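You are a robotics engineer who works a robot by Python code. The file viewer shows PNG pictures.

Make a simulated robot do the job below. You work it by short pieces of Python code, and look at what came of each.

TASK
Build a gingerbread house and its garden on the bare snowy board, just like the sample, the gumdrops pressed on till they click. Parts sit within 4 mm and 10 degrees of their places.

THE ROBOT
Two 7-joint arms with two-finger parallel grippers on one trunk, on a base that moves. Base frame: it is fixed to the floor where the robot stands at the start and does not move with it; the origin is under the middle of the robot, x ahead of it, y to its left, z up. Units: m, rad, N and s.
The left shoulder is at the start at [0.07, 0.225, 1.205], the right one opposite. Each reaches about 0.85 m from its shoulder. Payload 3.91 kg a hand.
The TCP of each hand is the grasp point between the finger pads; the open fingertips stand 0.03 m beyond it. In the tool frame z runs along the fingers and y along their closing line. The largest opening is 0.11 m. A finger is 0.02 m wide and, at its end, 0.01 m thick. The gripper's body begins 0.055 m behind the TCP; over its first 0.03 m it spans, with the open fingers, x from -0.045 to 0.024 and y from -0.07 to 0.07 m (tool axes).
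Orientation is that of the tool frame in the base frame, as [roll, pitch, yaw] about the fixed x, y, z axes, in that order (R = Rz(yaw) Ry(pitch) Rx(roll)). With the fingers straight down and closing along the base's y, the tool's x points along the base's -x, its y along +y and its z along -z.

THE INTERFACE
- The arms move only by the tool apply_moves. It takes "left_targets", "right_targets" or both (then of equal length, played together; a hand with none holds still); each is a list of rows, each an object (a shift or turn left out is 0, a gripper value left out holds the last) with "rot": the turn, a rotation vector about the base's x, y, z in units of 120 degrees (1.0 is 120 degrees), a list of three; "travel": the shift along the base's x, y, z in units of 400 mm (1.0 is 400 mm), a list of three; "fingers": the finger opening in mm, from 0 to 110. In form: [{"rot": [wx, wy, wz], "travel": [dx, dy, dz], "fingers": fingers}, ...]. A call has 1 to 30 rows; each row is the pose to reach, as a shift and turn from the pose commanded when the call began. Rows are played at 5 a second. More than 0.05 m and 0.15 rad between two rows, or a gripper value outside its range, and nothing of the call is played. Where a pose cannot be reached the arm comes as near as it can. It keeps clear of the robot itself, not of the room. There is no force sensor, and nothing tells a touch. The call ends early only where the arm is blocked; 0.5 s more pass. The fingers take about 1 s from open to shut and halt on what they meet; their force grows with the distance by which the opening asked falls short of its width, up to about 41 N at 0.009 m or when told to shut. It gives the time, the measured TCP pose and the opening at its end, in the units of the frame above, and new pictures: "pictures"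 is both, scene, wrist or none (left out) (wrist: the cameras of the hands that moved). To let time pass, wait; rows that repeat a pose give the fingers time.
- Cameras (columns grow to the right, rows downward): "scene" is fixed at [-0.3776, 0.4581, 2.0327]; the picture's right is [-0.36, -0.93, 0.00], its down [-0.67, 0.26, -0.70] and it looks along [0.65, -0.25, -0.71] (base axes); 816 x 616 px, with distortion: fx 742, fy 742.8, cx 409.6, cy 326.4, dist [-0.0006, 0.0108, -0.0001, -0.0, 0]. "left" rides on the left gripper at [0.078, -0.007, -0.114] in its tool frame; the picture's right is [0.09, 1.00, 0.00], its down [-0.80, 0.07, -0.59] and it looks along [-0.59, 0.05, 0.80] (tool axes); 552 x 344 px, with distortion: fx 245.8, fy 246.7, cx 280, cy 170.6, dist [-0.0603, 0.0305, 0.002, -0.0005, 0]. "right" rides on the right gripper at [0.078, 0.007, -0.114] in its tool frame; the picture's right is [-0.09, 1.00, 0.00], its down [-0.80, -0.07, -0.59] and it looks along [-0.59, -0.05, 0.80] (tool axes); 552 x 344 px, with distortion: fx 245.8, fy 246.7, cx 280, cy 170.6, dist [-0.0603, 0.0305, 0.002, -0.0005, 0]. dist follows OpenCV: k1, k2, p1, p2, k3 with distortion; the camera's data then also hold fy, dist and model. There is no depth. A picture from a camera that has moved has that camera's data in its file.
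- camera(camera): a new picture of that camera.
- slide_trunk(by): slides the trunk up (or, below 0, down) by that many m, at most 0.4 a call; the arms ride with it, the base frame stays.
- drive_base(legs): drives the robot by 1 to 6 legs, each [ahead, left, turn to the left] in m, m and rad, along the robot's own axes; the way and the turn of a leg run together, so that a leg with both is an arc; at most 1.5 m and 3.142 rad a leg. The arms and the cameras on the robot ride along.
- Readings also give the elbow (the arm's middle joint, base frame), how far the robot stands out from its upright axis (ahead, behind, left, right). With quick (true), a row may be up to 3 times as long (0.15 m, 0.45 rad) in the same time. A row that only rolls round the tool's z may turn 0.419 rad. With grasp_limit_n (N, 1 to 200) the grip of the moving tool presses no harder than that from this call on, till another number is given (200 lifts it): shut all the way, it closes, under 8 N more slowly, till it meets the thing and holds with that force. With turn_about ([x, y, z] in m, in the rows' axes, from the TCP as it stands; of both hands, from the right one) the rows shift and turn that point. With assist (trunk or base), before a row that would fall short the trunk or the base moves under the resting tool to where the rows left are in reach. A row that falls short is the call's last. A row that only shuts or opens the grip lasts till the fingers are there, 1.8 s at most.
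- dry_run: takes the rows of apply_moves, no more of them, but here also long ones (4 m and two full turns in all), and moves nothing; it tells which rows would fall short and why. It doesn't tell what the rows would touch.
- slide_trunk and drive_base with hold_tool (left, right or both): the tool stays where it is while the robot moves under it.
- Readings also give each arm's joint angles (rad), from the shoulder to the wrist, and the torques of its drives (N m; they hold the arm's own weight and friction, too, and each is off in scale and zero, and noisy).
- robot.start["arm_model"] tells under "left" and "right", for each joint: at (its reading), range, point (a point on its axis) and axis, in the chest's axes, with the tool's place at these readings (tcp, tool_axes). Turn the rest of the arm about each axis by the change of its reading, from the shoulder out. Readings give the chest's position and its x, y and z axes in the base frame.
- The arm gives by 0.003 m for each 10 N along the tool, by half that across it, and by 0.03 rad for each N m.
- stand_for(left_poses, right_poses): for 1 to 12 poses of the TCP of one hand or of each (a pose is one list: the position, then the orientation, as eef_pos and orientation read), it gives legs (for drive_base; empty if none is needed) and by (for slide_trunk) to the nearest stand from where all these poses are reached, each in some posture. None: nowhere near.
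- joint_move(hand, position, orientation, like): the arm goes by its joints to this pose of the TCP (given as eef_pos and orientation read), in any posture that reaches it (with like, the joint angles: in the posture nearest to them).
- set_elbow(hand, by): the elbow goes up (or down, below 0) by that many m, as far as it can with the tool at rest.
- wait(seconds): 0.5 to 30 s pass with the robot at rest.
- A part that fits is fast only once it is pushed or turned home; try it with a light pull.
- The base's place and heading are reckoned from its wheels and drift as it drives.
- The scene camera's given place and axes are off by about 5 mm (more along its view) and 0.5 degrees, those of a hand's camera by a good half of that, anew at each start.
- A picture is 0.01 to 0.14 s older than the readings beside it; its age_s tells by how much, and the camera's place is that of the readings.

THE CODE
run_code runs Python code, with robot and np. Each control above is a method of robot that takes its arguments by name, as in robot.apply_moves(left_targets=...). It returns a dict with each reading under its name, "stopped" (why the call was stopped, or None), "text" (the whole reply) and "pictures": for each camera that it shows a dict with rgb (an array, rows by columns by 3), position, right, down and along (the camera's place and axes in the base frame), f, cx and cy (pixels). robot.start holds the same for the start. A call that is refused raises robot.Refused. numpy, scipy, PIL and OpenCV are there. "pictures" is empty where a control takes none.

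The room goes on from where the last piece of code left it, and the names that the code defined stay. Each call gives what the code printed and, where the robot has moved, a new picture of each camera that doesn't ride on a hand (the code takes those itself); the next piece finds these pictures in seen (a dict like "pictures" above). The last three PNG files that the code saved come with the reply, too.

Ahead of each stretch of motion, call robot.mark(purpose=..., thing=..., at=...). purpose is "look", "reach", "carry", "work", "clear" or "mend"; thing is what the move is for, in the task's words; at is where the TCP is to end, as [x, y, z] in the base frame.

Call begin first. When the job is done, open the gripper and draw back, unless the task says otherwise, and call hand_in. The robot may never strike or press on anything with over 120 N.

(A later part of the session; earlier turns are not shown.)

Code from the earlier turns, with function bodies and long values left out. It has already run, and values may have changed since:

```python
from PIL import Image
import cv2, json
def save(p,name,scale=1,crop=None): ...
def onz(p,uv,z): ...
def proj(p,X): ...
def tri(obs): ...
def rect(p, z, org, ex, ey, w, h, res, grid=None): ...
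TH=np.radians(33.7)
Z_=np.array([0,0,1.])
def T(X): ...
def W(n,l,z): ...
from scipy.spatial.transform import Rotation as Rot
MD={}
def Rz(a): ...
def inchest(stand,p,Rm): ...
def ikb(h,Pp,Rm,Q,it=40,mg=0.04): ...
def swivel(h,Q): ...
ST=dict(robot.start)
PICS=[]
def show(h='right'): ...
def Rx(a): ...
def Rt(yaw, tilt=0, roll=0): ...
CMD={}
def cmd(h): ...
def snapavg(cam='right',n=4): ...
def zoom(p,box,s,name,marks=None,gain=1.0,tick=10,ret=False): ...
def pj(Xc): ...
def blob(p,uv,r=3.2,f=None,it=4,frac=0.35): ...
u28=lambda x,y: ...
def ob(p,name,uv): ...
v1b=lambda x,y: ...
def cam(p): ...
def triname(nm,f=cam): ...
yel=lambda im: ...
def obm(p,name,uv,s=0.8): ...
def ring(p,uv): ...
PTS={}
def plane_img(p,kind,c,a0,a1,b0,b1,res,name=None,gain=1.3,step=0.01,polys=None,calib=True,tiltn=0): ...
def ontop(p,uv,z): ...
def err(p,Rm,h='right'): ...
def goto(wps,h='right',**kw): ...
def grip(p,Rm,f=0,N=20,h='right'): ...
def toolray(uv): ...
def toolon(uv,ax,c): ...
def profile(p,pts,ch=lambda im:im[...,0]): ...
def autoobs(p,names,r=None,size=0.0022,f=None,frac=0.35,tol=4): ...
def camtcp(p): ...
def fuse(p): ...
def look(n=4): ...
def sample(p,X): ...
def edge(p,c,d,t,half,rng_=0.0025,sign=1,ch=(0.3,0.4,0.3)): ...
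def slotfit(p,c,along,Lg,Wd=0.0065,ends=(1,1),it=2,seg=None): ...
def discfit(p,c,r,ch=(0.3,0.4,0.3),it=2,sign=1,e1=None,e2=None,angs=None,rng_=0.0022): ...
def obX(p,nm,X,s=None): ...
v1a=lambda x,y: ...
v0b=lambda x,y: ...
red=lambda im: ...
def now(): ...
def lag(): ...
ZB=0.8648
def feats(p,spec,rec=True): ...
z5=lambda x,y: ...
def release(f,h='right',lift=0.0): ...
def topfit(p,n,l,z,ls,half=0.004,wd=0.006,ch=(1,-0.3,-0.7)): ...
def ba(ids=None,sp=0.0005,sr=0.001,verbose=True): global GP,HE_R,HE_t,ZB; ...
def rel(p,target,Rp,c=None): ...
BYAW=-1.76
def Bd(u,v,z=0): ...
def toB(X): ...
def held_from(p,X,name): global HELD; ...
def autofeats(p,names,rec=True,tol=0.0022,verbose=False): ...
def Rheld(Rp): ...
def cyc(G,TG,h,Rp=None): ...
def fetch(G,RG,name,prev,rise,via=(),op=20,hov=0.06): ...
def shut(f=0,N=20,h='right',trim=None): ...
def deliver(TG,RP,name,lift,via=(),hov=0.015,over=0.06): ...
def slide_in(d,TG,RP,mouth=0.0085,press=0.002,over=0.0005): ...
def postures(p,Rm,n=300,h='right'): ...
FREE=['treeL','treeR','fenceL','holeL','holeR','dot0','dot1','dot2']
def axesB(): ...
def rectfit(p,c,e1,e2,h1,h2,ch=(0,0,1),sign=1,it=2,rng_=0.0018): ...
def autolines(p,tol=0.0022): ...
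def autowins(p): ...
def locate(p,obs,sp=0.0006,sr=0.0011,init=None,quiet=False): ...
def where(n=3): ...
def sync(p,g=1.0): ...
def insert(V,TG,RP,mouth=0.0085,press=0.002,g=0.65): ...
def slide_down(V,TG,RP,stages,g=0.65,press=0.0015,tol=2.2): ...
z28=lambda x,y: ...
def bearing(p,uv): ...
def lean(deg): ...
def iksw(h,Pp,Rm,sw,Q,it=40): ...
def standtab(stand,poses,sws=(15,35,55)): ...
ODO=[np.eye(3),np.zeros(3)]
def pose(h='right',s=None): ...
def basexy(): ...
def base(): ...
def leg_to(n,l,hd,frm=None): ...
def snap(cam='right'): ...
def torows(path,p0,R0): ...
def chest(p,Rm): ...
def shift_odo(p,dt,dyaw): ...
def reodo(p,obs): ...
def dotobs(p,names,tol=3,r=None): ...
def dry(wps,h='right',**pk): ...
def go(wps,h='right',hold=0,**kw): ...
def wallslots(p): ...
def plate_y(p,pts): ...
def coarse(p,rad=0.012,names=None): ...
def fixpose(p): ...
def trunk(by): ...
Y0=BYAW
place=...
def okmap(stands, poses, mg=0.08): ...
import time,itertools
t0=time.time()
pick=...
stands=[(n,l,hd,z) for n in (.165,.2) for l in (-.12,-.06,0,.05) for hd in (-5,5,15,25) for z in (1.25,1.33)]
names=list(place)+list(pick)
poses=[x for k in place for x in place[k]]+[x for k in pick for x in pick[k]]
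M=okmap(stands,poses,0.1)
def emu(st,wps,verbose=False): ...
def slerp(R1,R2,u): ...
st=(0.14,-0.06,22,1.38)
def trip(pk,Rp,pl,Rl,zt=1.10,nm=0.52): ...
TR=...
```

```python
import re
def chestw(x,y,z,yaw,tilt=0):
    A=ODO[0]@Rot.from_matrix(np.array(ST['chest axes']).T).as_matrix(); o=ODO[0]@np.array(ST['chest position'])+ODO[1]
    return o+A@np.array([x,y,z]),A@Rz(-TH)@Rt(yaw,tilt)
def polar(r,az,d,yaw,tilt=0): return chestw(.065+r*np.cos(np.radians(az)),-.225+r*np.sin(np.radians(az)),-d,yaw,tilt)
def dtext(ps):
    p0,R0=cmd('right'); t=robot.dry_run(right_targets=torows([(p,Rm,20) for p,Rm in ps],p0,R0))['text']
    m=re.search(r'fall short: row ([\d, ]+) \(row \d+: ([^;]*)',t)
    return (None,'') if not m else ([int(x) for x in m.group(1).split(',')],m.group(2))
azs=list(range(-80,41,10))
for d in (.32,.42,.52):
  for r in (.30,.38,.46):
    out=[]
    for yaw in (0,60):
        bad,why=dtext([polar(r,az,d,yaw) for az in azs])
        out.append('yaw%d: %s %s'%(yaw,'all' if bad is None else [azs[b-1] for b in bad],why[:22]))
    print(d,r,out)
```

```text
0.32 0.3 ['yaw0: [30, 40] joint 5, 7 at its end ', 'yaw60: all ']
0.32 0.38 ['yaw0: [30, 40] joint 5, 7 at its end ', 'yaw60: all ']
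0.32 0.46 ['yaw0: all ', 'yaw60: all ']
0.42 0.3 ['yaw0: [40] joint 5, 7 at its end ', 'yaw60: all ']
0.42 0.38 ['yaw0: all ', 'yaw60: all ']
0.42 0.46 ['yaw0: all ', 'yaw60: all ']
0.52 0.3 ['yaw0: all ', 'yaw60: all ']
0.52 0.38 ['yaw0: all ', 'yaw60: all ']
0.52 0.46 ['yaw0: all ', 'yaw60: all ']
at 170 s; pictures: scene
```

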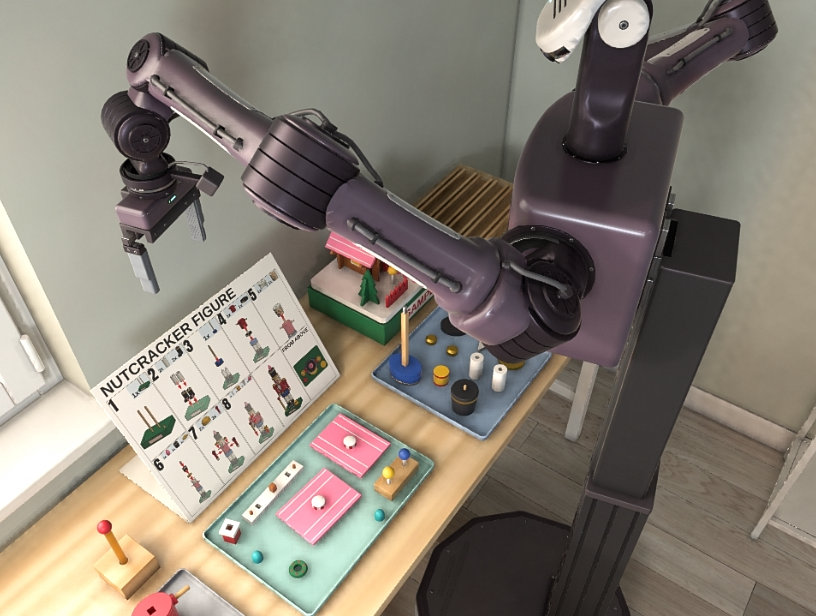

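```python
def shoulder(st):
    n,l,hd,z=st; return W(n,l,z)+Rz(TH+np.radians(hd))@np.array([0.071,-0.225,0])
def arcw(S,a,b,zt,rm,k=7):
    """waypoints from above a to above b round shoulder S; a,b=(pos,yaw,tilt); radius dips to rm in the middle, height rises to zt"""
    da,db=T(a[0]-S),T(b[0]-S); ra,rb=np.hypot(*da[:2]),np.hypot(*db[:2]); aa,ab=np.arctan2(da[1],da[0]),np.arctan2(db[1],db[0])
    out=[]
    for i in range(1,k+1):
        u=i/(k+1); an=aa+(ab-aa)*u; e=(aa if an*aa>0 else ab); re_=(ra if an*aa>0 else rb); ze=(a[0][2] if an*aa>0 else b[0][2])
        s=abs(an/e); r=rm+(re_-rm)*s**2.0; z=zt+(ze-zt)*s**4
        s0=T(S); out.append((W(s0[0]+r*np.cos(an),s0[1]+r*np.sin(an),z),Rt(a[1]+(b[1]-a[1])*u,a[2]+(b[2]-a[2])*u)))
    return out
def cycle(st,pk,pl,zt=1.11,rm=0.30,top=None):
    S=shoulder(st); top=top or (Bd(-0.04,0,0.22),88,0)
    up=lambda a,h:(a[0]+[0,0,h],a[1],a[2]); P_=lambda a:(a[0],Rt(a[1],a[2]))
    return [P_(top)]+arcw(S,top,up(pk,.12),zt,rm)+[P_(up(pk,.12)),P_(pk),P_(up(pk,.12))]+arcw(S,up(pk,.12),up(pl,.1),zt,rm)+[P_(up(pl,.1)),P_(pl)]
def short(t):
    m=re.search(r'fall short: row ([\d, ]+) \(row \d+: ([^;]*);([^;]*)',t)
    return 'OK' if not m else m.group(1).replace(' ','')+' '+m.group(2)[:16]+m.group(3)[9:18]
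JOBS={'lolL':((W(.40,.0,.93),60,20),(Bd(-.094,.036,.059),Y0,20)),
 'lolR':((W(.40,-.04,.93),60,20),(Bd(-.094,-.036,.059),Y0,20)),
 'roofR':((W(.51,-.025,.89),90,-22),(Bd(0,-.07,.125),90,22)),
 'roofL':((W(.48,.11,.89),0,22),(Bd(0,.07,.125),90,-22))}
base()
for st in [(.165,-.212,12.8,1.437),(.165,-.212,12.8,1.38),(.11,-.17,20,1.40),(.11,-.12,20,1.38),(.13,-.12,14,1.38),(.11,-.08,18,1.36)]:
    print(st,np.round(T(shoulder(st)),3))
    for k,v in JOBS.items(): print('   ',k,short(emu(st,cycle(st,*v,zt=st[3]-0.30))))
```

```text
(0.165, -0.212, 12.8, 1.437) [ 0.284 -0.416  1.437]
    lolL OK
    lolR OK
    roofR 7,8,9,10,11,12,13,16,17,18,19,20 joint 1, 2 at it 0.055 m 
    roofL 8,9,10,11,12,13,17,18,19,20 joint 5, 7 at it 0.106 m 
(0.165, -0.212, 12.8, 1.38) [ 0.284 -0.416  1.38 ]
    lolL OK
    lolR OK
    roofR 7,8,9,10,11,12,13,16,17,18,19,20 joint 1, 2 at it 0.053 m 
    roofL 8,9,10,11,12,13,17,18,19,20 joint 5, 7 at it 0.106 m 
(0.11, -0.17, 20, 1.4) [ 0.254 -0.357  1.4  ]
    lolL OK
    lolR OK
    roofR 8,9,10,11,12,13,16,20 joint 1, 2 at it 0.096 m 
    roofL 8,9,10,11,12,13,16,17,18,19,20 joint 5, 7 at it 0.081 m 
(0.11, -0.12, 20, 1.38) [ 0.254 -0.307  1.38 ]
    lolL OK
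    lolR OK
    roofR 8,9,10,11,12,13,19,20 joint 1, 2 at it 0.066 m 
    roofL 8,9,10,11,12,13,16,17,18,19,20 joint 5, 7 at it 0.072 m 
(0.13, -0.12, 14, 1.38) [ 0.253 -0.321  1.38 ]
    lolL OK
    lolR OK
    roofR 7,8,9,10,11,12,13,16,17,18,19,20 joint 1, 2 at it 0.005 m 
    roofL 8,9,10,11,12,13,16,17,18,19,20 joint 5, 7 at it 0.074 m 
(0.11, -0.08, 18, 1.36) [ 0.247 -0.272  1.36 ]
    lolL OK
    lolR OK
    roofR 8,9,10,11,12,19,20 joint 1, 2 at it 0.053 m 
    roofL 8,9,10,11,12,13,16,17,18,19,20 joint 5, 7 at it 0.062 m
at 170 s; pictures: scene
```

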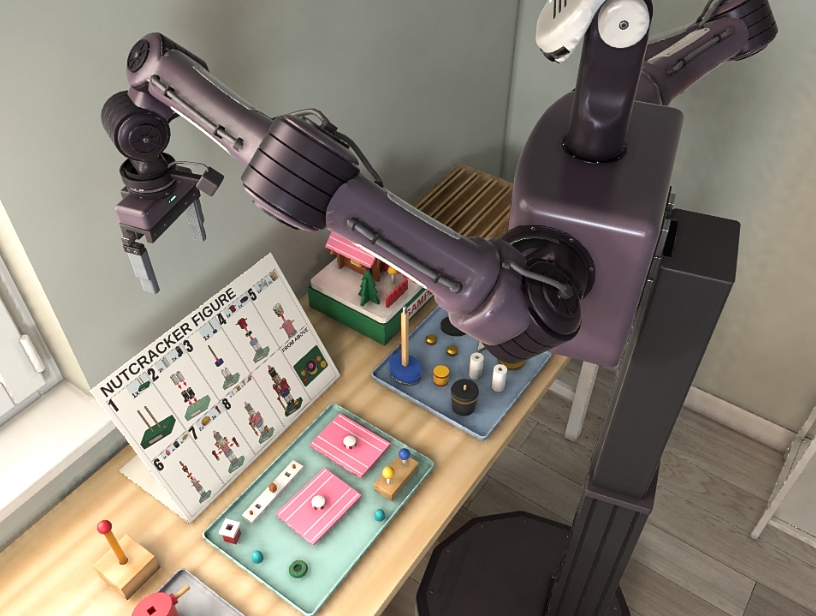

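```python
S3=snap('scene')
z=zoom({'rgb':S3['rgb'][::-1,::-1]},(816-560,616-560,816-190,616-220),3,'a.png')
f=lambda uv,z:np.round(T(onz(S3,uv,z)),3)
print('rod base',f((404,368),0.885),'top if z=1.03',f((405,309),1.03), 'z=1.05',f((405,309),1.05))
print('blue',f((404.5,454),0.915),'yel',f((388.5,472),0.915))
print('sheet top right',f((271,254),1.15),f((271,254),1.1),'bottom right',f((340,376),0.86))
```

```text
rod base [ 0.529 -0.224  0.885] top if z=1.03 [ 0.541 -0.246  1.03 ] z=1.05 [ 0.529 -0.229  1.05 ]
blue [ 0.393 -0.036  0.915] yel [0.394 0.012 0.915]
sheet top right [ 0.755 -0.121  1.15 ] [ 0.801 -0.162  1.1  ] bottom right [ 0.638 -0.147  0.86 ]
at 170 s; pictures: a.png
```

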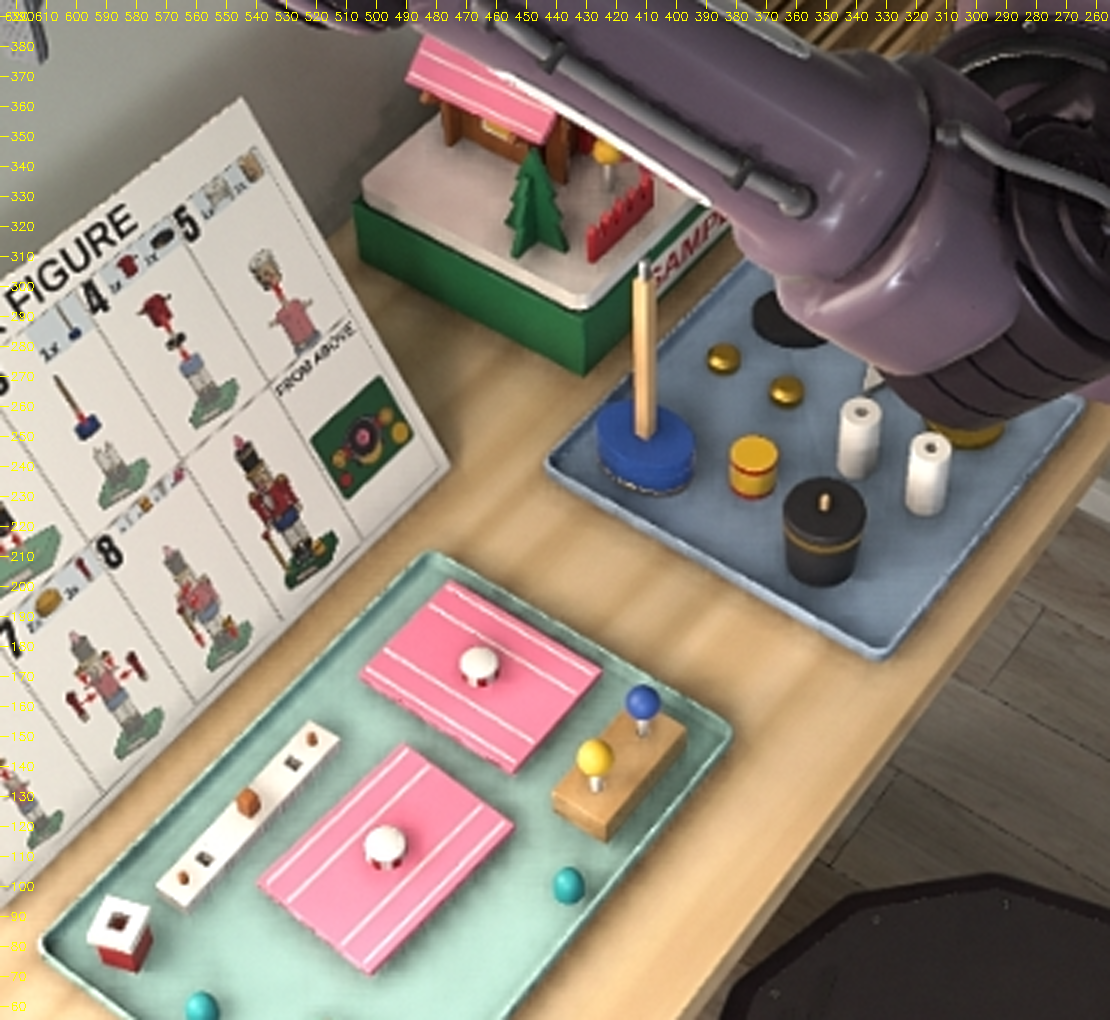

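```python
def stnow():
    p,a=basexy(); t=T(p); return (t[0],t[1],np.degrees(a-TH),ST['chest position'][2])
def safe(wp,**k):
    n,tx=dry(wp,**k)
    if 'every row' not in tx: print(tx); return False
    return True
S=shoulder(stnow())
BL=W(0.393,-0.036,0.915); RL=Rt(90,20); CL=np.array([0,0,0.021])
G=BL-RL@CL; H=G+[0,0,0.115]
a=(CMD['right'][0],88.2,0)
wp=[(p,Rm,34) for p,Rm in arcw(S,a,(H,90,20),1.15,0.31,9)]+[(H,RL,34)]
for w in wp: print(np.round(T(w[0]),3))
if safe(wp):
    robot.mark(purpose='reach',thing='blue lollipop',at=G.tolist())
    go(wp); lag(); show(); A1=look(5); save(A1,'a.png',2)
```

```text
[ 0.465 -0.729  1.125]
[ 0.524 -0.657  1.142]
[ 0.565 -0.579  1.148]
[ 0.588 -0.499  1.15 ]
[ 0.597 -0.419  1.15 ]
[ 0.59  -0.338  1.15 ]
[ 0.568 -0.258  1.148]
[ 0.529 -0.18   1.137]
[ 0.471 -0.107  1.109]
[ 0.393 -0.043  1.05 ]
true-cmd mm [ 1.  -0.3 -1. ] deg [-0.15 -0.03  0.1 ] w 0.0336 t 175.8 tq [11.76, -1.84, 7.55, 3.26, 0.77, -0.15, -0.01]
right t=175.8 nlz [ 0.3935 -0.0434  1.0486] rpy [ -0.03 -19.88  90.17] w 0.0336 q [ 1.19  0.13 -1.78  1.97 -1.12 -0.59  1.9 ] trunk 1.4372
at 176 s; pictures: scene, a.png
```

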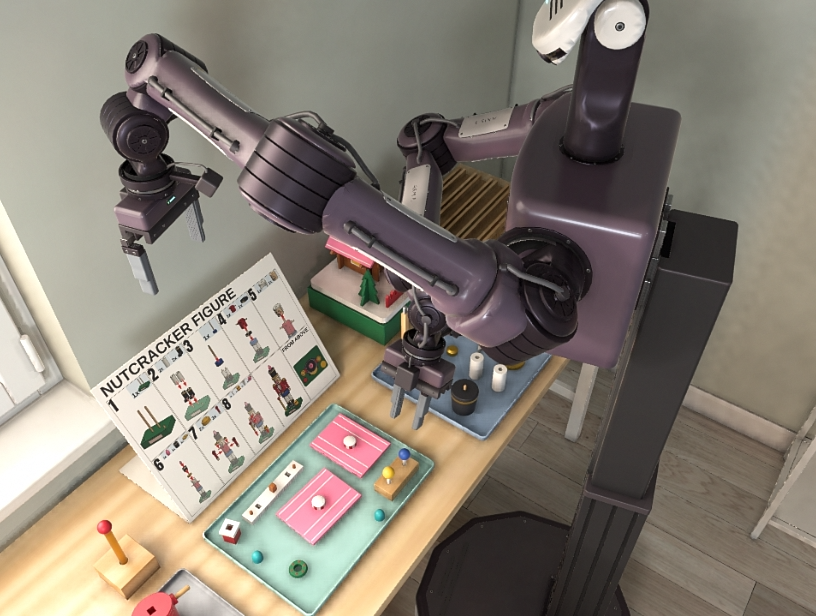

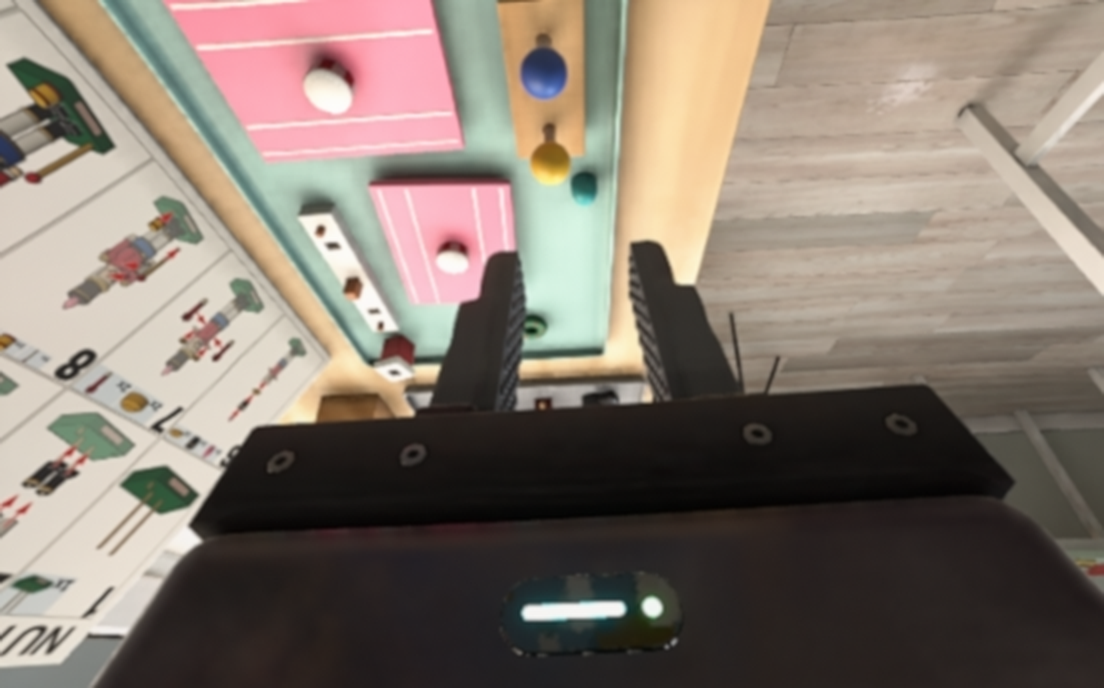

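```python
def ballfit(p,X,r,ch,angs=None,rng_=0.003,it=3):
    "outline of a ball near X; ch rises outward across the outline; gives centre (at X's distance), radius, scatter"
    o=cam(p)['position']; X=np.array(X,float); D=np.linalg.norm(X-o)
    for k in range(it):
        d=(X-o)/np.linalg.norm(X-o); e1=np.cross(d,Z_); e1/=np.linalg.norm(e1); e2=np.cross(e1,d)
        X,i=discfit(p,o+d*D,r,ch,1,1,e1,e2,np.arange(0,360,15) if angs is None else angs,rng_); r=i[0]/1000
    return X,i
m=zoom(A1,(180,0,320,120),8,'a.png')
Xb=onz(cam(A1),(272,36.5),0.915); Xy=onz(cam(A1),(275,81),0.915)
Xb,ib=ballfit(A1,Xb,0.011,(1,0,-1)); Xy,iy=ballfit(A1,Xy,0.011,(-0.5,-0.5,1))
print(T(Xb),ib,T(Xy),iy)
print(tri([(cam(A1),proj(cam(A1),Xb)[0]),(S3,(404.5,454))]))
print(T(tri([(cam(A1),proj(cam(A1),Xb)[0]),(S3,(404.0,453.7))])[0]),T(tri([(cam(A1),proj(cam(A1),Xy)[0]),(S3,(388.0,472.3))])[0]))
zoom(PICS[2],(0,0,552,220),2,'b.png')
```

```text
[ 0.4024 -0.0445  0.9151] [10.11  0.06] [0.404  0.0019 0.9156] [9.67 0.5 ]
(array([0.3555, 0.1883, 0.9052]), [2.8, 2.8])
[ 0.4007 -0.0406  0.9055] [0.4017 0.0081 0.9054]
at 176 s; pictures: a.png, b.png
```

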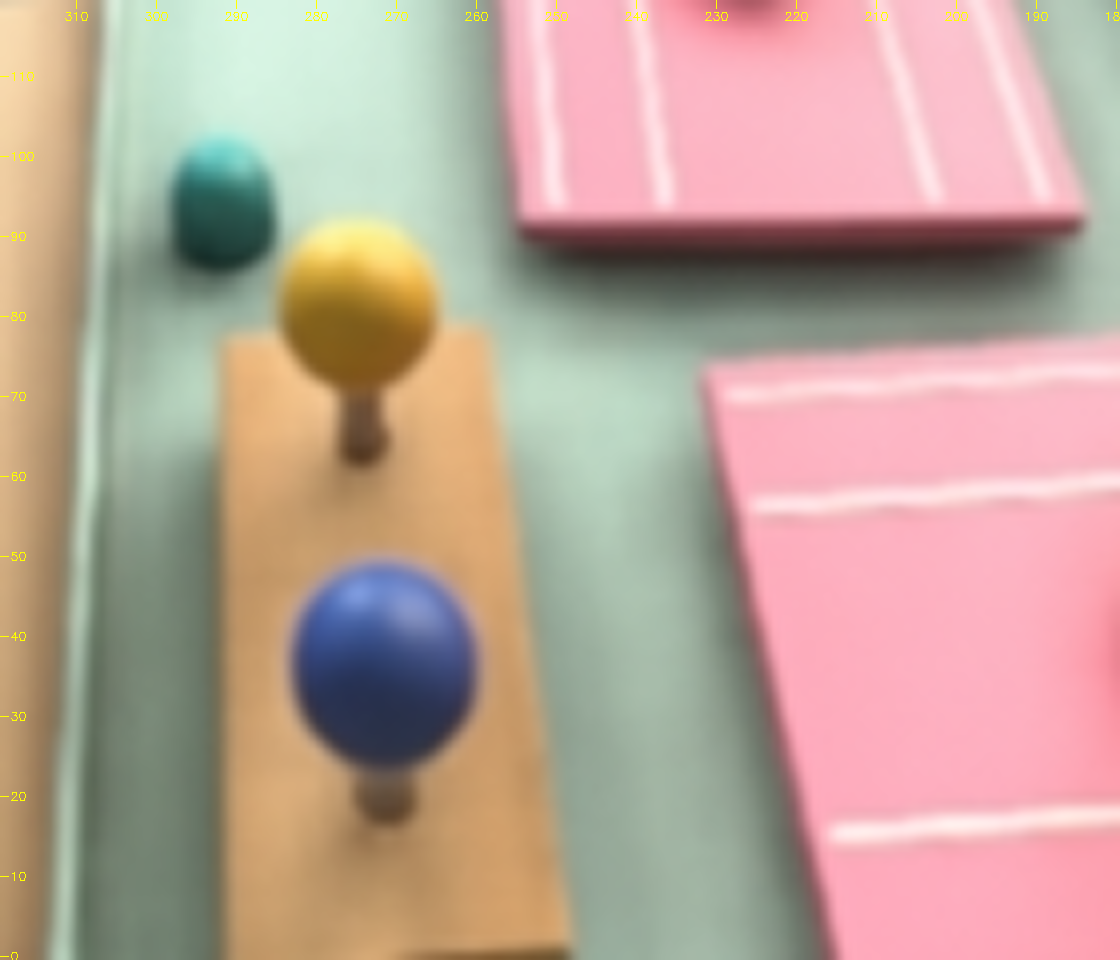

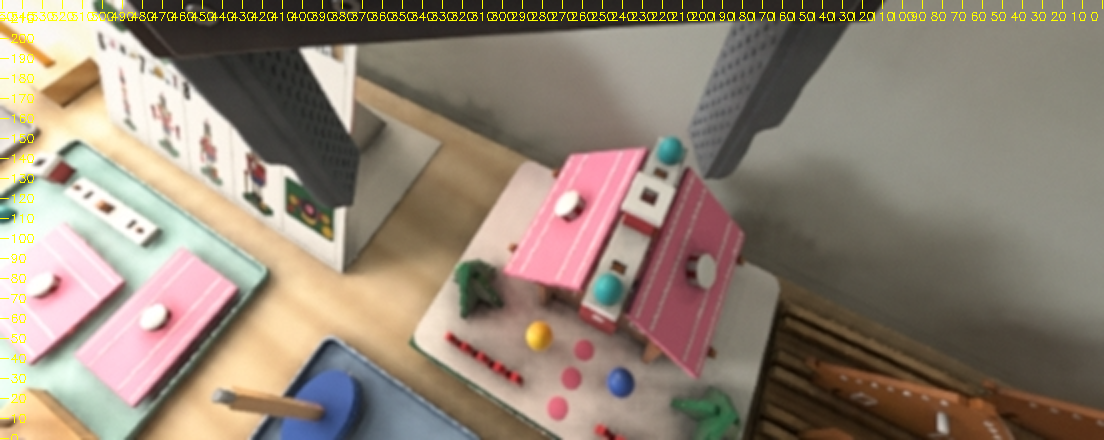

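```python
BL=onz(cam(A1),proj(cam(A1),Xb)[0],0.916); G=BL-RL@CL
A1['fit']=A1['tcp']; sync(A1,0.65)
wp=[(G+[0,0,0.035],RL,34),(G,RL,34,0.015)]
if safe(wp):
    robot.mark(purpose='reach',thing='blue lollipop',at=G.tolist())
    go(wp); lag(); show(); A2=look(6); m2=zoom(A2,(190,40,380,200),6,'a.png')
```

```text
true-cmd mm [0.2 0.7 0.8] deg [-0.19  0.05  0.19] w 0.0336 t 177.4 tq [12.25, -2.24, 6.97, 4.34, 0.8, 0.0, -0.06]
right t=177.4 nlz [ 0.4023 -0.0515  0.9367] rpy [  0.09 -19.77  90.17] w 0.0336 q [ 1.05  0.16 -1.99  1.73 -0.73 -0.62  1.54] trunk 1.4375
at 177 s; pictures: scene, a.png
```

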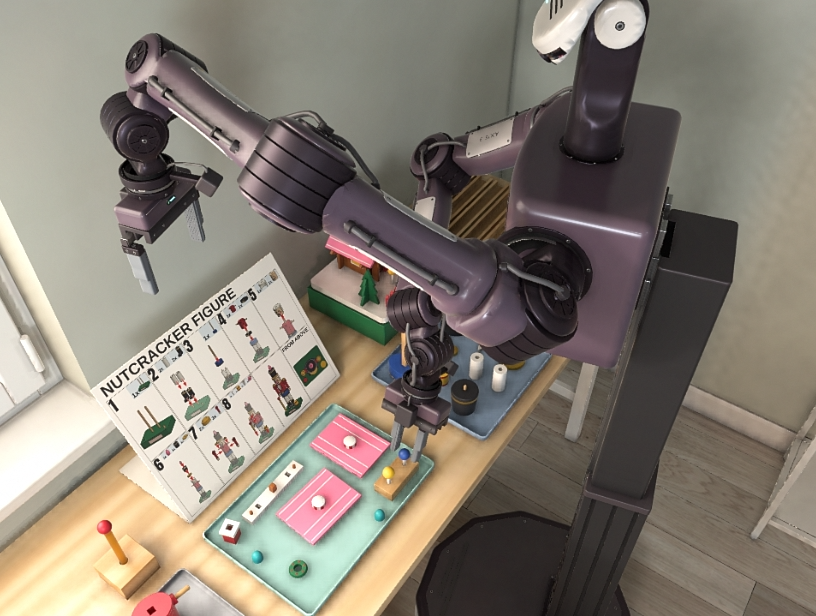

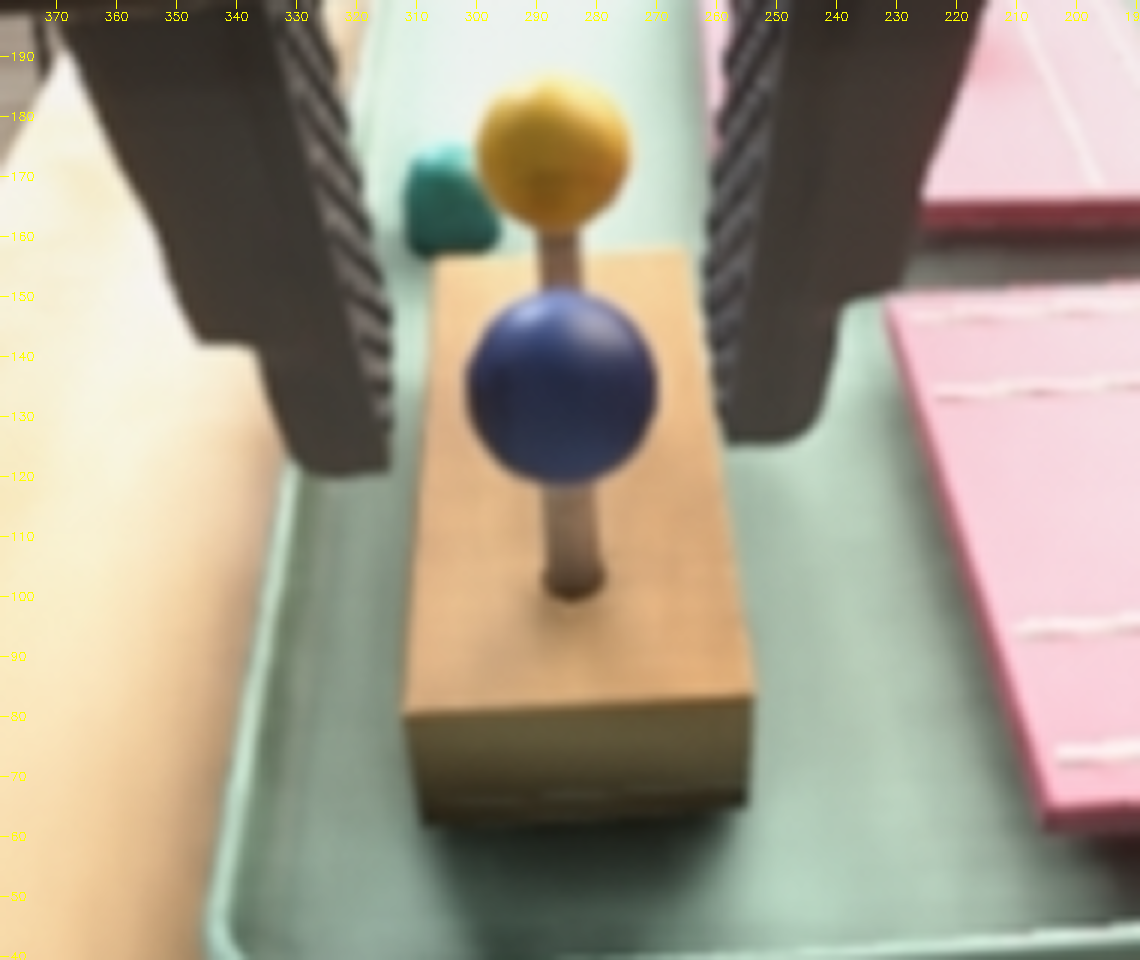

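```python
def pix(p,X): return proj(cam(p),X)[0]
def trib(*obs): 
    X,e=tri([(cam(p),uv) for p,uv in obs]); return X,e
Xb2,ib2=ballfit(A2,onz(cam(A2),m2(561,388),0.915),0.010,(1,0,-1),angs=[0,15,30,45,60,120,135,150,165,180,195,210,225,240,300,315,330,345])
Xy2,iy2=ballfit(A2,onz(cam(A2),m2(553,155),0.915),0.010,(-0.5,-0.5,1),angs=[0,15,30,45,60,75,90,105,120,135,150,165,180,300,315,330,345])
Xy,iy=ballfit(A1,Xy,0.010,(0,0,1),angs=[0,15,30,45,60,120,135,150,165,180,195,210,225,240,300,315,330,345])
print(ib,ib2,iy,iy2)
B_,e=trib((A1,pix(A1,Xb)),(A2,pix(A2,Xb2))); print('blue',T(B_),e)
Y_,e=trib((A1,pix(A1,Xy)),(A2,pix(A2,Xy2))); print('yel',T(Y_),e)
for p,X,i in ((A1,Xb,ib),(A2,Xb2,ib2)):
    o=cam(p)['position']; print('r',i[0]*np.linalg.norm(B_-o)/np.linalg.norm(X-o))
m1=zoom(A1,(180,0,320,120),8,None)
for nm,a,b in [('blkFL',(220,339),(433,258)),('blkFR',(490,326),(686,248)),('roofB c',(701,366),(885,294)),('holeB',(387,801),(574,579))]:
    X,e=trib((A1,m1(*a)),(A2,m2(*b))); print(nm,np.round(T(X),4),e)
print('ball in tool',A2['tcp'][1].T@(B_-A2['tcp'][0]))
```

```text
[10.11  0.06] [9.7  0.08] [9.78 0.23] [9.49 0.33]
blue [ 0.4033 -0.0398  0.906 ] [0.5, 0.5]
yel [0.4048 0.0075 0.9059] [0.3, 0.3]
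r 10.543695221293982
r 10.58017485702892
blkFL [0.3854 0.0263 0.8757] [0.3, 0.3]
blkFR [0.4255 0.0247 0.8754] [0.3, 0.3]
roofB c [0.4574 0.0208 0.8663] [0.3, 0.3]
holeB [ 0.4033 -0.0416  0.8764] [0.5, 0.5]
ball in tool [-0.0007 -0.0008  0.0327]
at 177 s; pictures: none, as the robot has not moved
```

```python
A2['fit']=A2['tcp']; 
Bq=onz(cam(A2),pix(A2,Xb2),B_[2]); G=Bq-RL@CL; sync(A2,1.0)
robot.mark(purpose='reach',thing='blue lollipop',at=G.tolist())
go([(G,RL,30,0.008)]); shut(0,30); lag(); A3=look(6); m3=zoom(A3,(190,40,380,200),6,'a.png')
Xb3,ib3=ballfit(A3,Bq,0.0105,(1,0,-1),angs=[45,60,75,105,120,135,225,240,300,315]); print(ib3,T(Xb3-Bq)*1000, A3['tcp'][1].T@(Xb3-A3['tcp'][0]))
```

```text
shut: w 0.02
true-cmd mm [-1.3  0.3  2.1] deg [ 0.18  0.07 -0.32] w 0.02 t 180.1 tq [12.21, -2.67, 7.13, 4.22, 0.67, 0.07, -0.05]
[10.63  0.09] [-1.0136  0.6295  0.7199] [ 0.0002 -0.0002  0.0224]
at 180 s; pictures: scene, a.png
```

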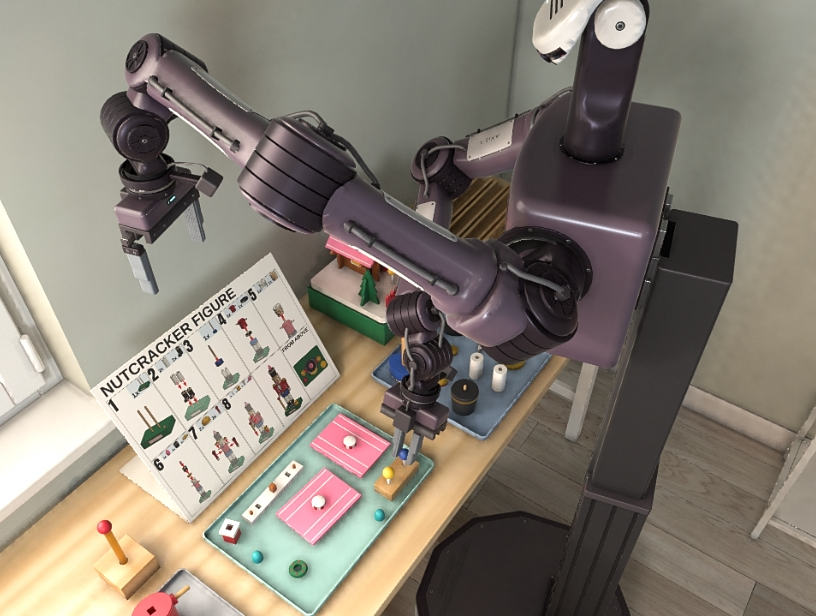

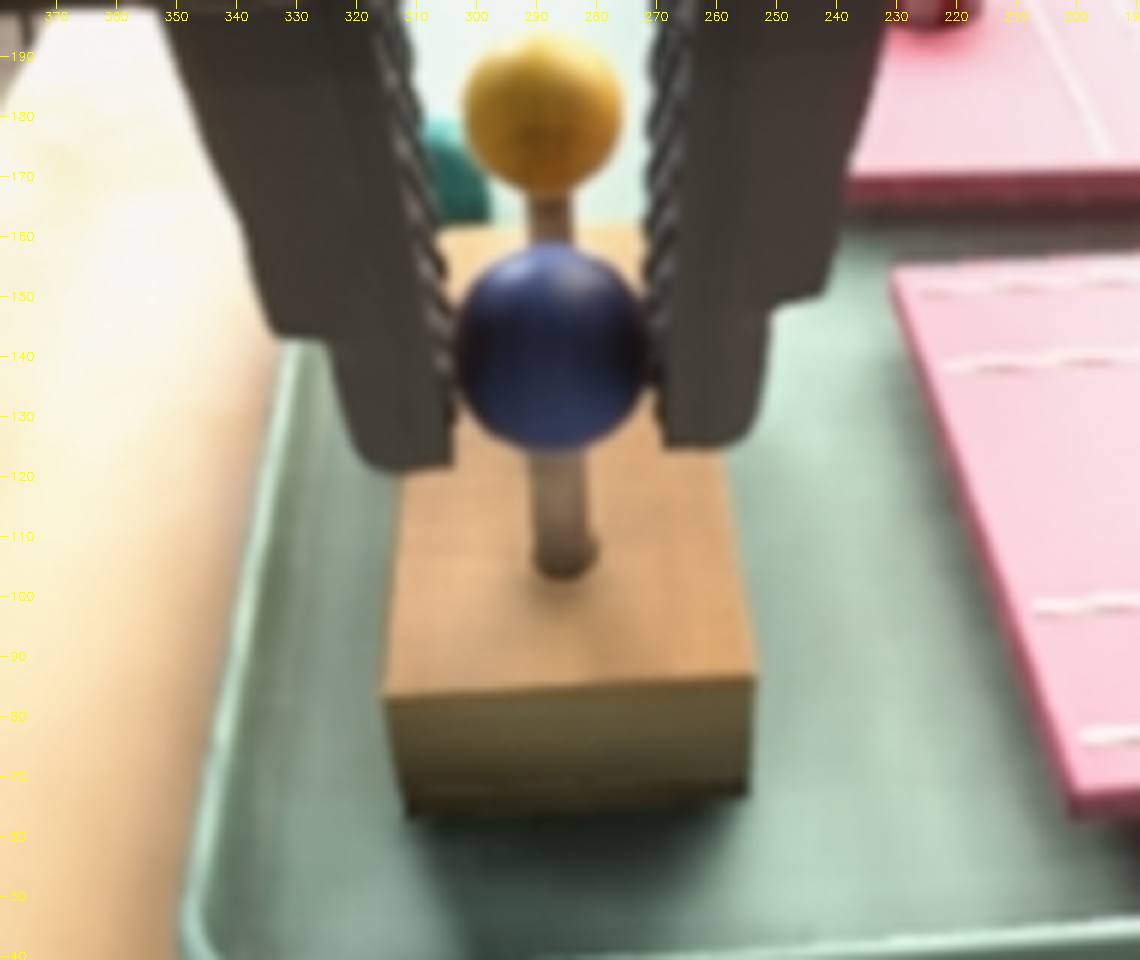

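```python
HELD=dict(name='blue',c=np.array([0.0005,0,0.0218]),up=A3['tcp'][1].T@Z_)
RP=Rt(Y0,20); TG=PTS['holeR'].copy(); print(toB(TG),TG[2]); TG[2]=ZB
G,Rg=CMD['right']; PP=TG+[0,0,0.038]-RP@HELD['c']
up_=G+[0,0,0.15]; top=PP+[0,0,0.165]
wp=[(G+[0,0,0.028],Rg,None,0.012),(up_,Rg,None)]+[(p,Rm,None) for p,Rm in arcw(S,(up_,90,20),(top,Y0,20),1.15,0.31,9)]+[(top,RP,None),(PP+[0,0,0.055],RP,None),(PP+[0,0,0.030],RP,None,0.015)]
for w in wp: print(np.round(T(w[0]),3))
if safe(wp):
    robot.mark(purpose='carry',thing='blue lollipop',at=PP.tolist())
    go(wp); lag(); show(); V=where(5); m=zoom(V,(190,20,380,180),6,'a.png'); save(V,'b.png',2)
```

```text
[-0.087  -0.0358  0.0002] 0.8650831769927689
[ 0.404 -0.047  0.954]
[ 0.404 -0.047  1.076]
[ 0.482 -0.117  1.122]
[ 0.539 -0.195  1.142]
[ 0.575 -0.278  1.149]
[ 0.593 -0.362  1.15 ]
[ 0.595 -0.446  1.15 ]
[ 0.581 -0.531  1.15 ]
[ 0.55  -0.614  1.148]
[ 0.499 -0.693  1.14 ]
[ 0.426 -0.765  1.123]
[ 0.33  -0.824  1.089]
[ 0.33  -0.824  0.979]
[ 0.33  -0.824  0.954]
true-cmd mm [-1.1  0.1 -0.9] deg [-0.33 -0.09 -0.31] w 0.02 t 188.1 tq [-6.93, 2.72, 4.54, -2.25, 0.74, 0.2, 0.0]
right t=188.1 nlz [ 0.3286 -0.8246  0.9531] rpy [ -0.32 -20.11  -1.9 ] w 0.02 q [ 1.43  2.29 -2.54  1.51 -0.17  0.29  1.16] trunk 1.4374
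R4 0.3 F0 0.9 holeL[-1.3, -0.6] holeR[-1.3, -0.5] dot0[-1.4, -0.5] dot1[-1.3, -0.5] dot2[-1.2, -0.4]
locate: shift [0.97 0.39 0.38] [ 0.02  0.   -0.02] res px [0.1, 0.3, 0.0, 0.1, 0.1, 0.1, 0.1]
at 188 s; pictures: scene, a.png, b.png
```

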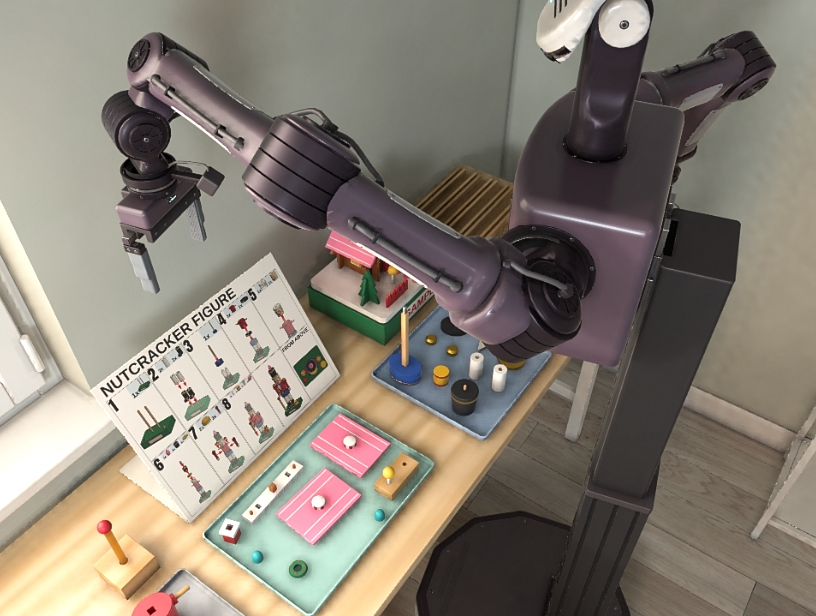

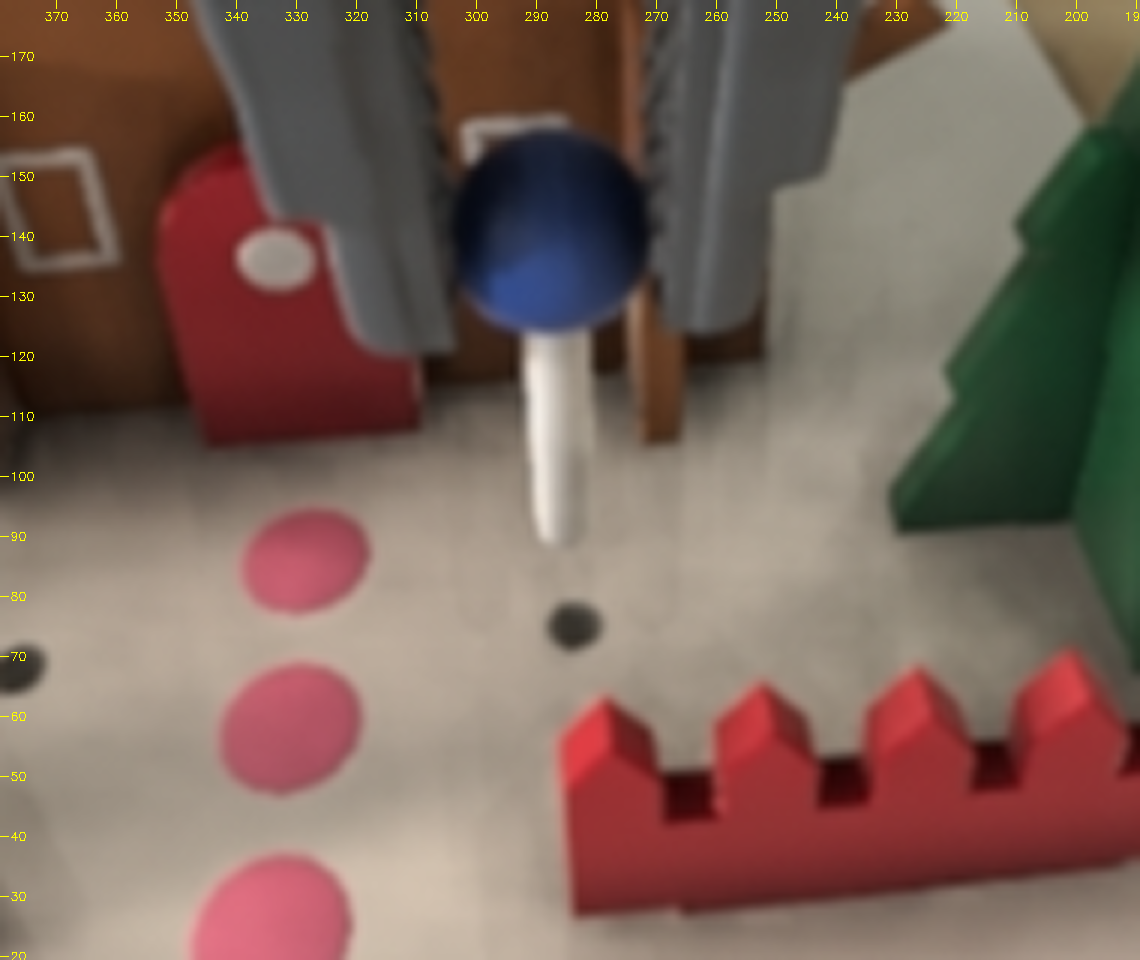

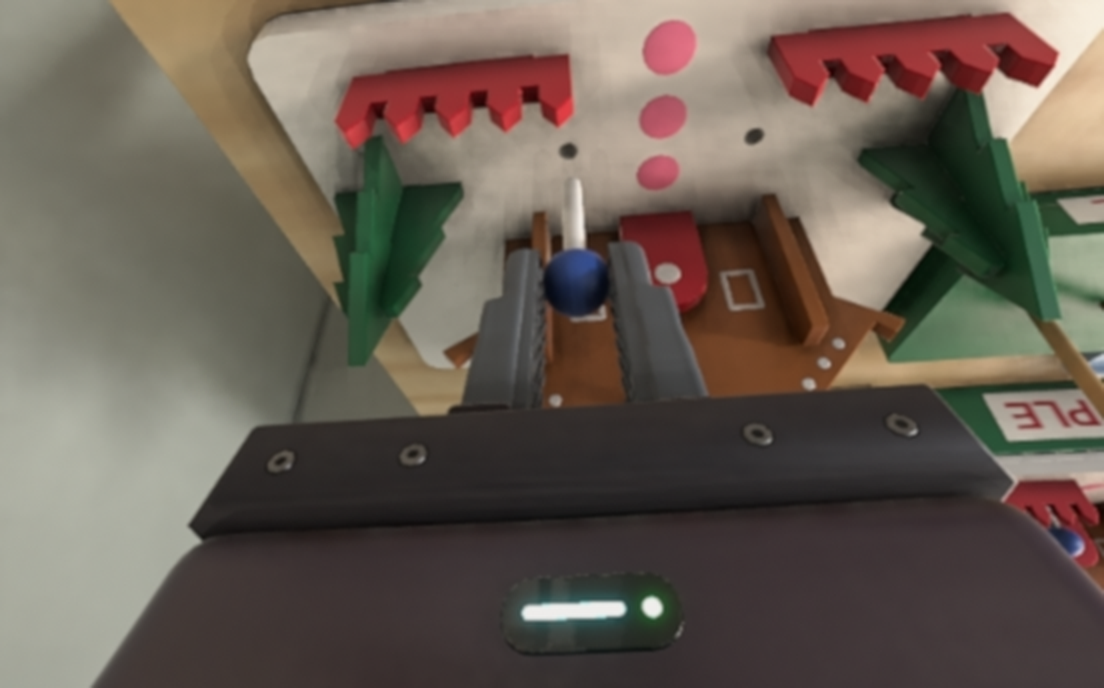

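```python
t,Rm=V['fit']; U_,V_=axesB()
Bc=t+Rm@HELD['c']; Xv,iv=ballfit(V,Bc,0.0105,(1,0,-1),angs=[45,60,120,135,225,240,300,315]); print('ball',toB(Bc)*1000,toB(Xv)*1000,iv)
def stick(V,Bc,zs=(0.018,0.024,0.030,0.036,0.042)):
    for dz in zs:
        c=Bc-Z_*dz; a=edge(V,c+0.003*V_,V_,Z_,0.002,0.0025,-1,(0,0,1)); b=edge(V,c-0.003*V_,-V_,Z_,0.002,0.0025,-1,(0,0,1))
        print(dz,'centre %.2f width %.2f'%((a-b)*500,(0.006+a+b)*1000))
stick(V,Xv)
im=rect(cam(V),0,Xv-Z_*0.03,-V_,Z_,0.03,0.09,0.0001); im=np.clip((im.astype(float)-100)*2.2,0,255).astype(np.uint8).copy()
for k in range(0,90,5): cv2.line(im,(0,k*10),(10,k*10),(255,255,0),1); cv2.putText(im,str(k-15),(12,k*10+4),0,0.4,(255,255,0),1)
for x in (120,150,180): cv2.line(im,(x,200),(x,700),(0,255,255),1) if x!=150 else None
Image.fromarray(im).save('a.png')
e=edge(V,Xv-Z_*0.047-0.003*U_,-Z_,V_,0.001,0.005,-1,(0,0,1)); print('tip below centre',0.047+e)
```

```text
ball [-87.119  -35.5708  67.6871] [-87.4101 -35.8268  67.3483] [10.56  0.14]
0.018 centre 0.17 width 7.54
0.024 centre 0.15 width 7.45
0.03 centre 0.14 width 7.69
0.036 centre 1.51 width 4.66
0.042 centre 1.60 width 4.79
tip below centre 0.04502673586261139
at 188 s; pictures: a.png
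```

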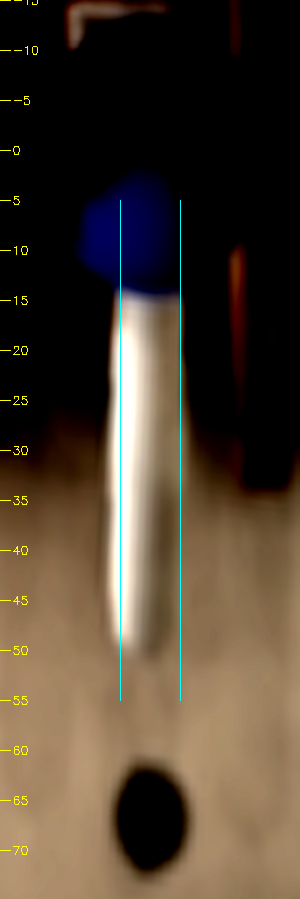

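```python
V=where(12); t,Rm=V['fit']; Xv,iv=ballfit(V,t+Rm@HELD['c'],0.0105,(1,0,-1),angs=[45,60,120,135,225,240,300,315]); print(toB(Xv)*1000)
s=np.arange(0.006,-0.00601,-0.0005)
print('   ',np.round(s*1000,1).tolist())
for dz in (0.017,0.021,0.025,0.029,0.033,0.037,0.041,0.045,0.048,0.055):
    g=sample(V,Xv-Z_*(dz+np.linspace(-.0015,.0015,5))[:,None,None]+s[None,:,None]*V_).mean(0)
    print(dz,np.round(g[:,2]).astype(int).tolist())
print()
for dz in (0.017,0.025,0.033,0.037,0.041,0.045,0.048,0.055):
    g=sample(V,Xv-Z_*(dz+np.linspace(-.0015,.0015,5))[:,None,None]+s[None,:,None]*V_).mean(0)
    print(dz,np.round(g[:,0]-g[:,2]).astype(int).tolist())
m=zoom(V,(266,64,306,130),14,'a.png',gain=1.1)
```

```text
R4 0.3 F0 0.9 holeL[-1.3, -0.6] holeR[-1.3, -0.5] dot0[-1.4, -0.5] dot1[-1.3, -0.5] dot2[-1.2, -0.4]
locate: shift [0.98 0.39 0.37] [ 0.02  0.   -0.01] res px [0.1, 0.3, 0.0, 0.1, 0.1, 0.1, 0.1]
[-87.3834 -35.7991  67.3506]
    [6.0, 5.5, 5.0, 4.5, 4.0, 3.5, 3.0, 2.5, 2.0, 1.5, 1.0, 0.5, -0.0, -0.5, -1.0, -1.5, -2.0, -2.5, -3.0, -3.5, -4.0, -4.5, -5.0, -5.5, -6.0]
0.017 [23, 21, 22, 44, 89, 139, 174, 188, 190, 185, 175, 162, 150, 139, 131, 126, 126, 128, 119, 85, 44, 20, 16, 15, 14]
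0.021 [35, 33, 39, 69, 125, 181, 215, 222, 215, 203, 190, 176, 163, 150, 139, 132, 131, 131, 120, 90, 55, 34, 30, 30, 30]
0.025 [72, 71, 69, 85, 128, 183, 218, 226, 218, 205, 191, 178, 165, 152, 141, 135, 133, 131, 124, 107, 86, 74, 70, 68, 65]
0.029 [94, 92, 93, 112, 155, 201, 224, 224, 213, 199, 186, 173, 161, 149, 140, 135, 135, 137, 135, 123, 105, 93, 89, 87, 86]
0.033 [108, 108, 110, 125, 160, 199, 220, 218, 205, 189, 176, 164, 151, 140, 133, 129, 130, 133, 135, 128, 118, 112, 109, 106, 102]
0.037 [120, 119, 117, 126, 155, 196, 218, 215, 201, 185, 170, 156, 142, 130, 121, 117, 118, 123, 129, 129, 127, 126, 125, 124, 122]
0.041 [125, 123, 122, 134, 167, 204, 217, 211, 195, 179, 164, 151, 138, 128, 121, 120, 122, 128, 134, 135, 134, 133, 133, 133, 132]
0.045 [132, 131, 130, 137, 162, 194, 211, 206, 190, 172, 158, 146, 135, 127, 123, 122, 125, 132, 138, 138, 135, 134, 134, 134, 134]
0.048 [136, 136, 134, 135, 146, 170, 188, 188, 177, 163, 149, 138, 130, 123, 122, 123, 127, 133, 137, 137, 136, 136, 136, 135, 135]
0.055 [146, 144, 143, 141, 139, 138, 138, 138, 139, 140, 142, 144, 143, 142, 140, 139, 139, 140, 142, 145, 146, 147, 147, 147, 147]

0.017 [33, 31, 29, 26, 25, 23, 22, 19, 16, 13, 11, 12, 13, 16, 18, 20, 22, 23, 24, 24, 25, 26, 28, 29, 29]
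0.025 [19, 18, 17, 16, 14, 13, 13, 14, 15, 16, 17, 19, 21, 22, 24, 25, 26, 25, 24, 23, 21, 19, 17, 16, 16]
0.033 [26, 26, 26, 25, 23, 20, 18, 17, 17, 17, 17, 17, 19, 21, 22, 23, 24, 24, 25, 26, 26, 25, 25, 24, 24]
0.037 [28, 27, 26, 23, 21, 18, 17, 17, 17, 17, 17, 18, 19, 21, 22, 23, 24, 24, 25, 25, 26, 26, 26, 26, 26]
0.041 [28, 28, 27, 25, 23, 21, 20, 19, 18, 17, 17, 18, 19, 20, 22, 23, 24, 24, 25, 26, 26, 26, 27, 27, 27]
0.045 [28, 28, 28, 27, 25, 23, 20, 19, 17, 17, 18, 18, 19, 21, 22, 23, 24, 25, 25, 26, 27, 28, 28, 28, 27]
0.048 [29, 28, 28, 27, 25, 24, 22, 20, 19, 19, 18, 18, 19, 21, 23, 24, 24, 25, 26, 27, 28, 28, 28, 28, 28]
0.055 [30, 30, 29, 28, 28, 28, 29, 28, 28, 29, 29, 28, 28, 28, 28, 28, 28, 29, 29, 30, 30, 29, 29, 29, 30]
at 188 s; pictures: a.png
```

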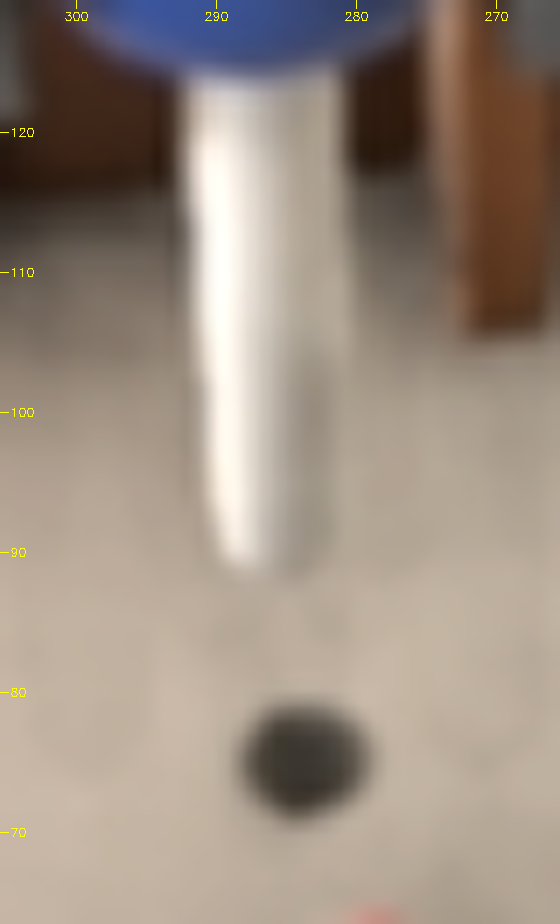

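```python
t,Rm=V['fit']
tip=(Xv+t+Rm@HELD['c'])/2; tip=tip+V_*((Xv-tip)@V_+0.0005)-Z_*0.0475
HELD['ball']=HELD['c'].copy(); HELD['c']=Rm.T@(tip-t); print(HELD['c'])
FREE.remove('holeR')
def step(V,TG,RP,z,st=0.004,g=0.8,via=None,n=5,off=np.zeros(3)):
    "bring the held point to z above TG, correcting by what picture V shows"
    sync(V,g); PP=TG+off-RP@HELD['c']
    go(([] if via is None else [(PP+[0,0,via],RP,None,0.01)])+[(PP+[0,0,z],RP,None,st)]); lag(); V=where(n); d=rel(V,TG,RP); return V,d
rel(V,TG,RP)
V,d=step(V,TG,RP,0.003,via=0.008); m=zoom(V,(262,70,312,140),12,'a.png',gain=1.1)
```

```text
[0.017  0.0005 0.0665]
part minus place mm [-0.25  0.56 19.85] deg [-0.32 -0.1  -0.32]
true-cmd mm [-1.  -0.8  0.8] deg [ 0.43 -0.14 -0.22] w 0.02 t 189.4 tq [-8.0, 0.52, 5.08, -1.53, 0.79, 0.22, -0.02]
R4 1.1 F0 -0.4 F1 1.9 holeL[0.2, -0.5] dot0[0.1, -0.6] dot1[0.2, -0.5] dot2[0.1, -0.5]
locate: shift [ 0.08  0.6  -0.3 ] [0.01 0.01 0.  ] res px [0.2, 0.6, 3.7, 0.1, 0.1, 0.0, 0.1]
part minus place mm [-0.75  0.33  3.53] deg [ 0.44 -0.13 -0.21]
at 189 s; pictures: scene, a.png
```

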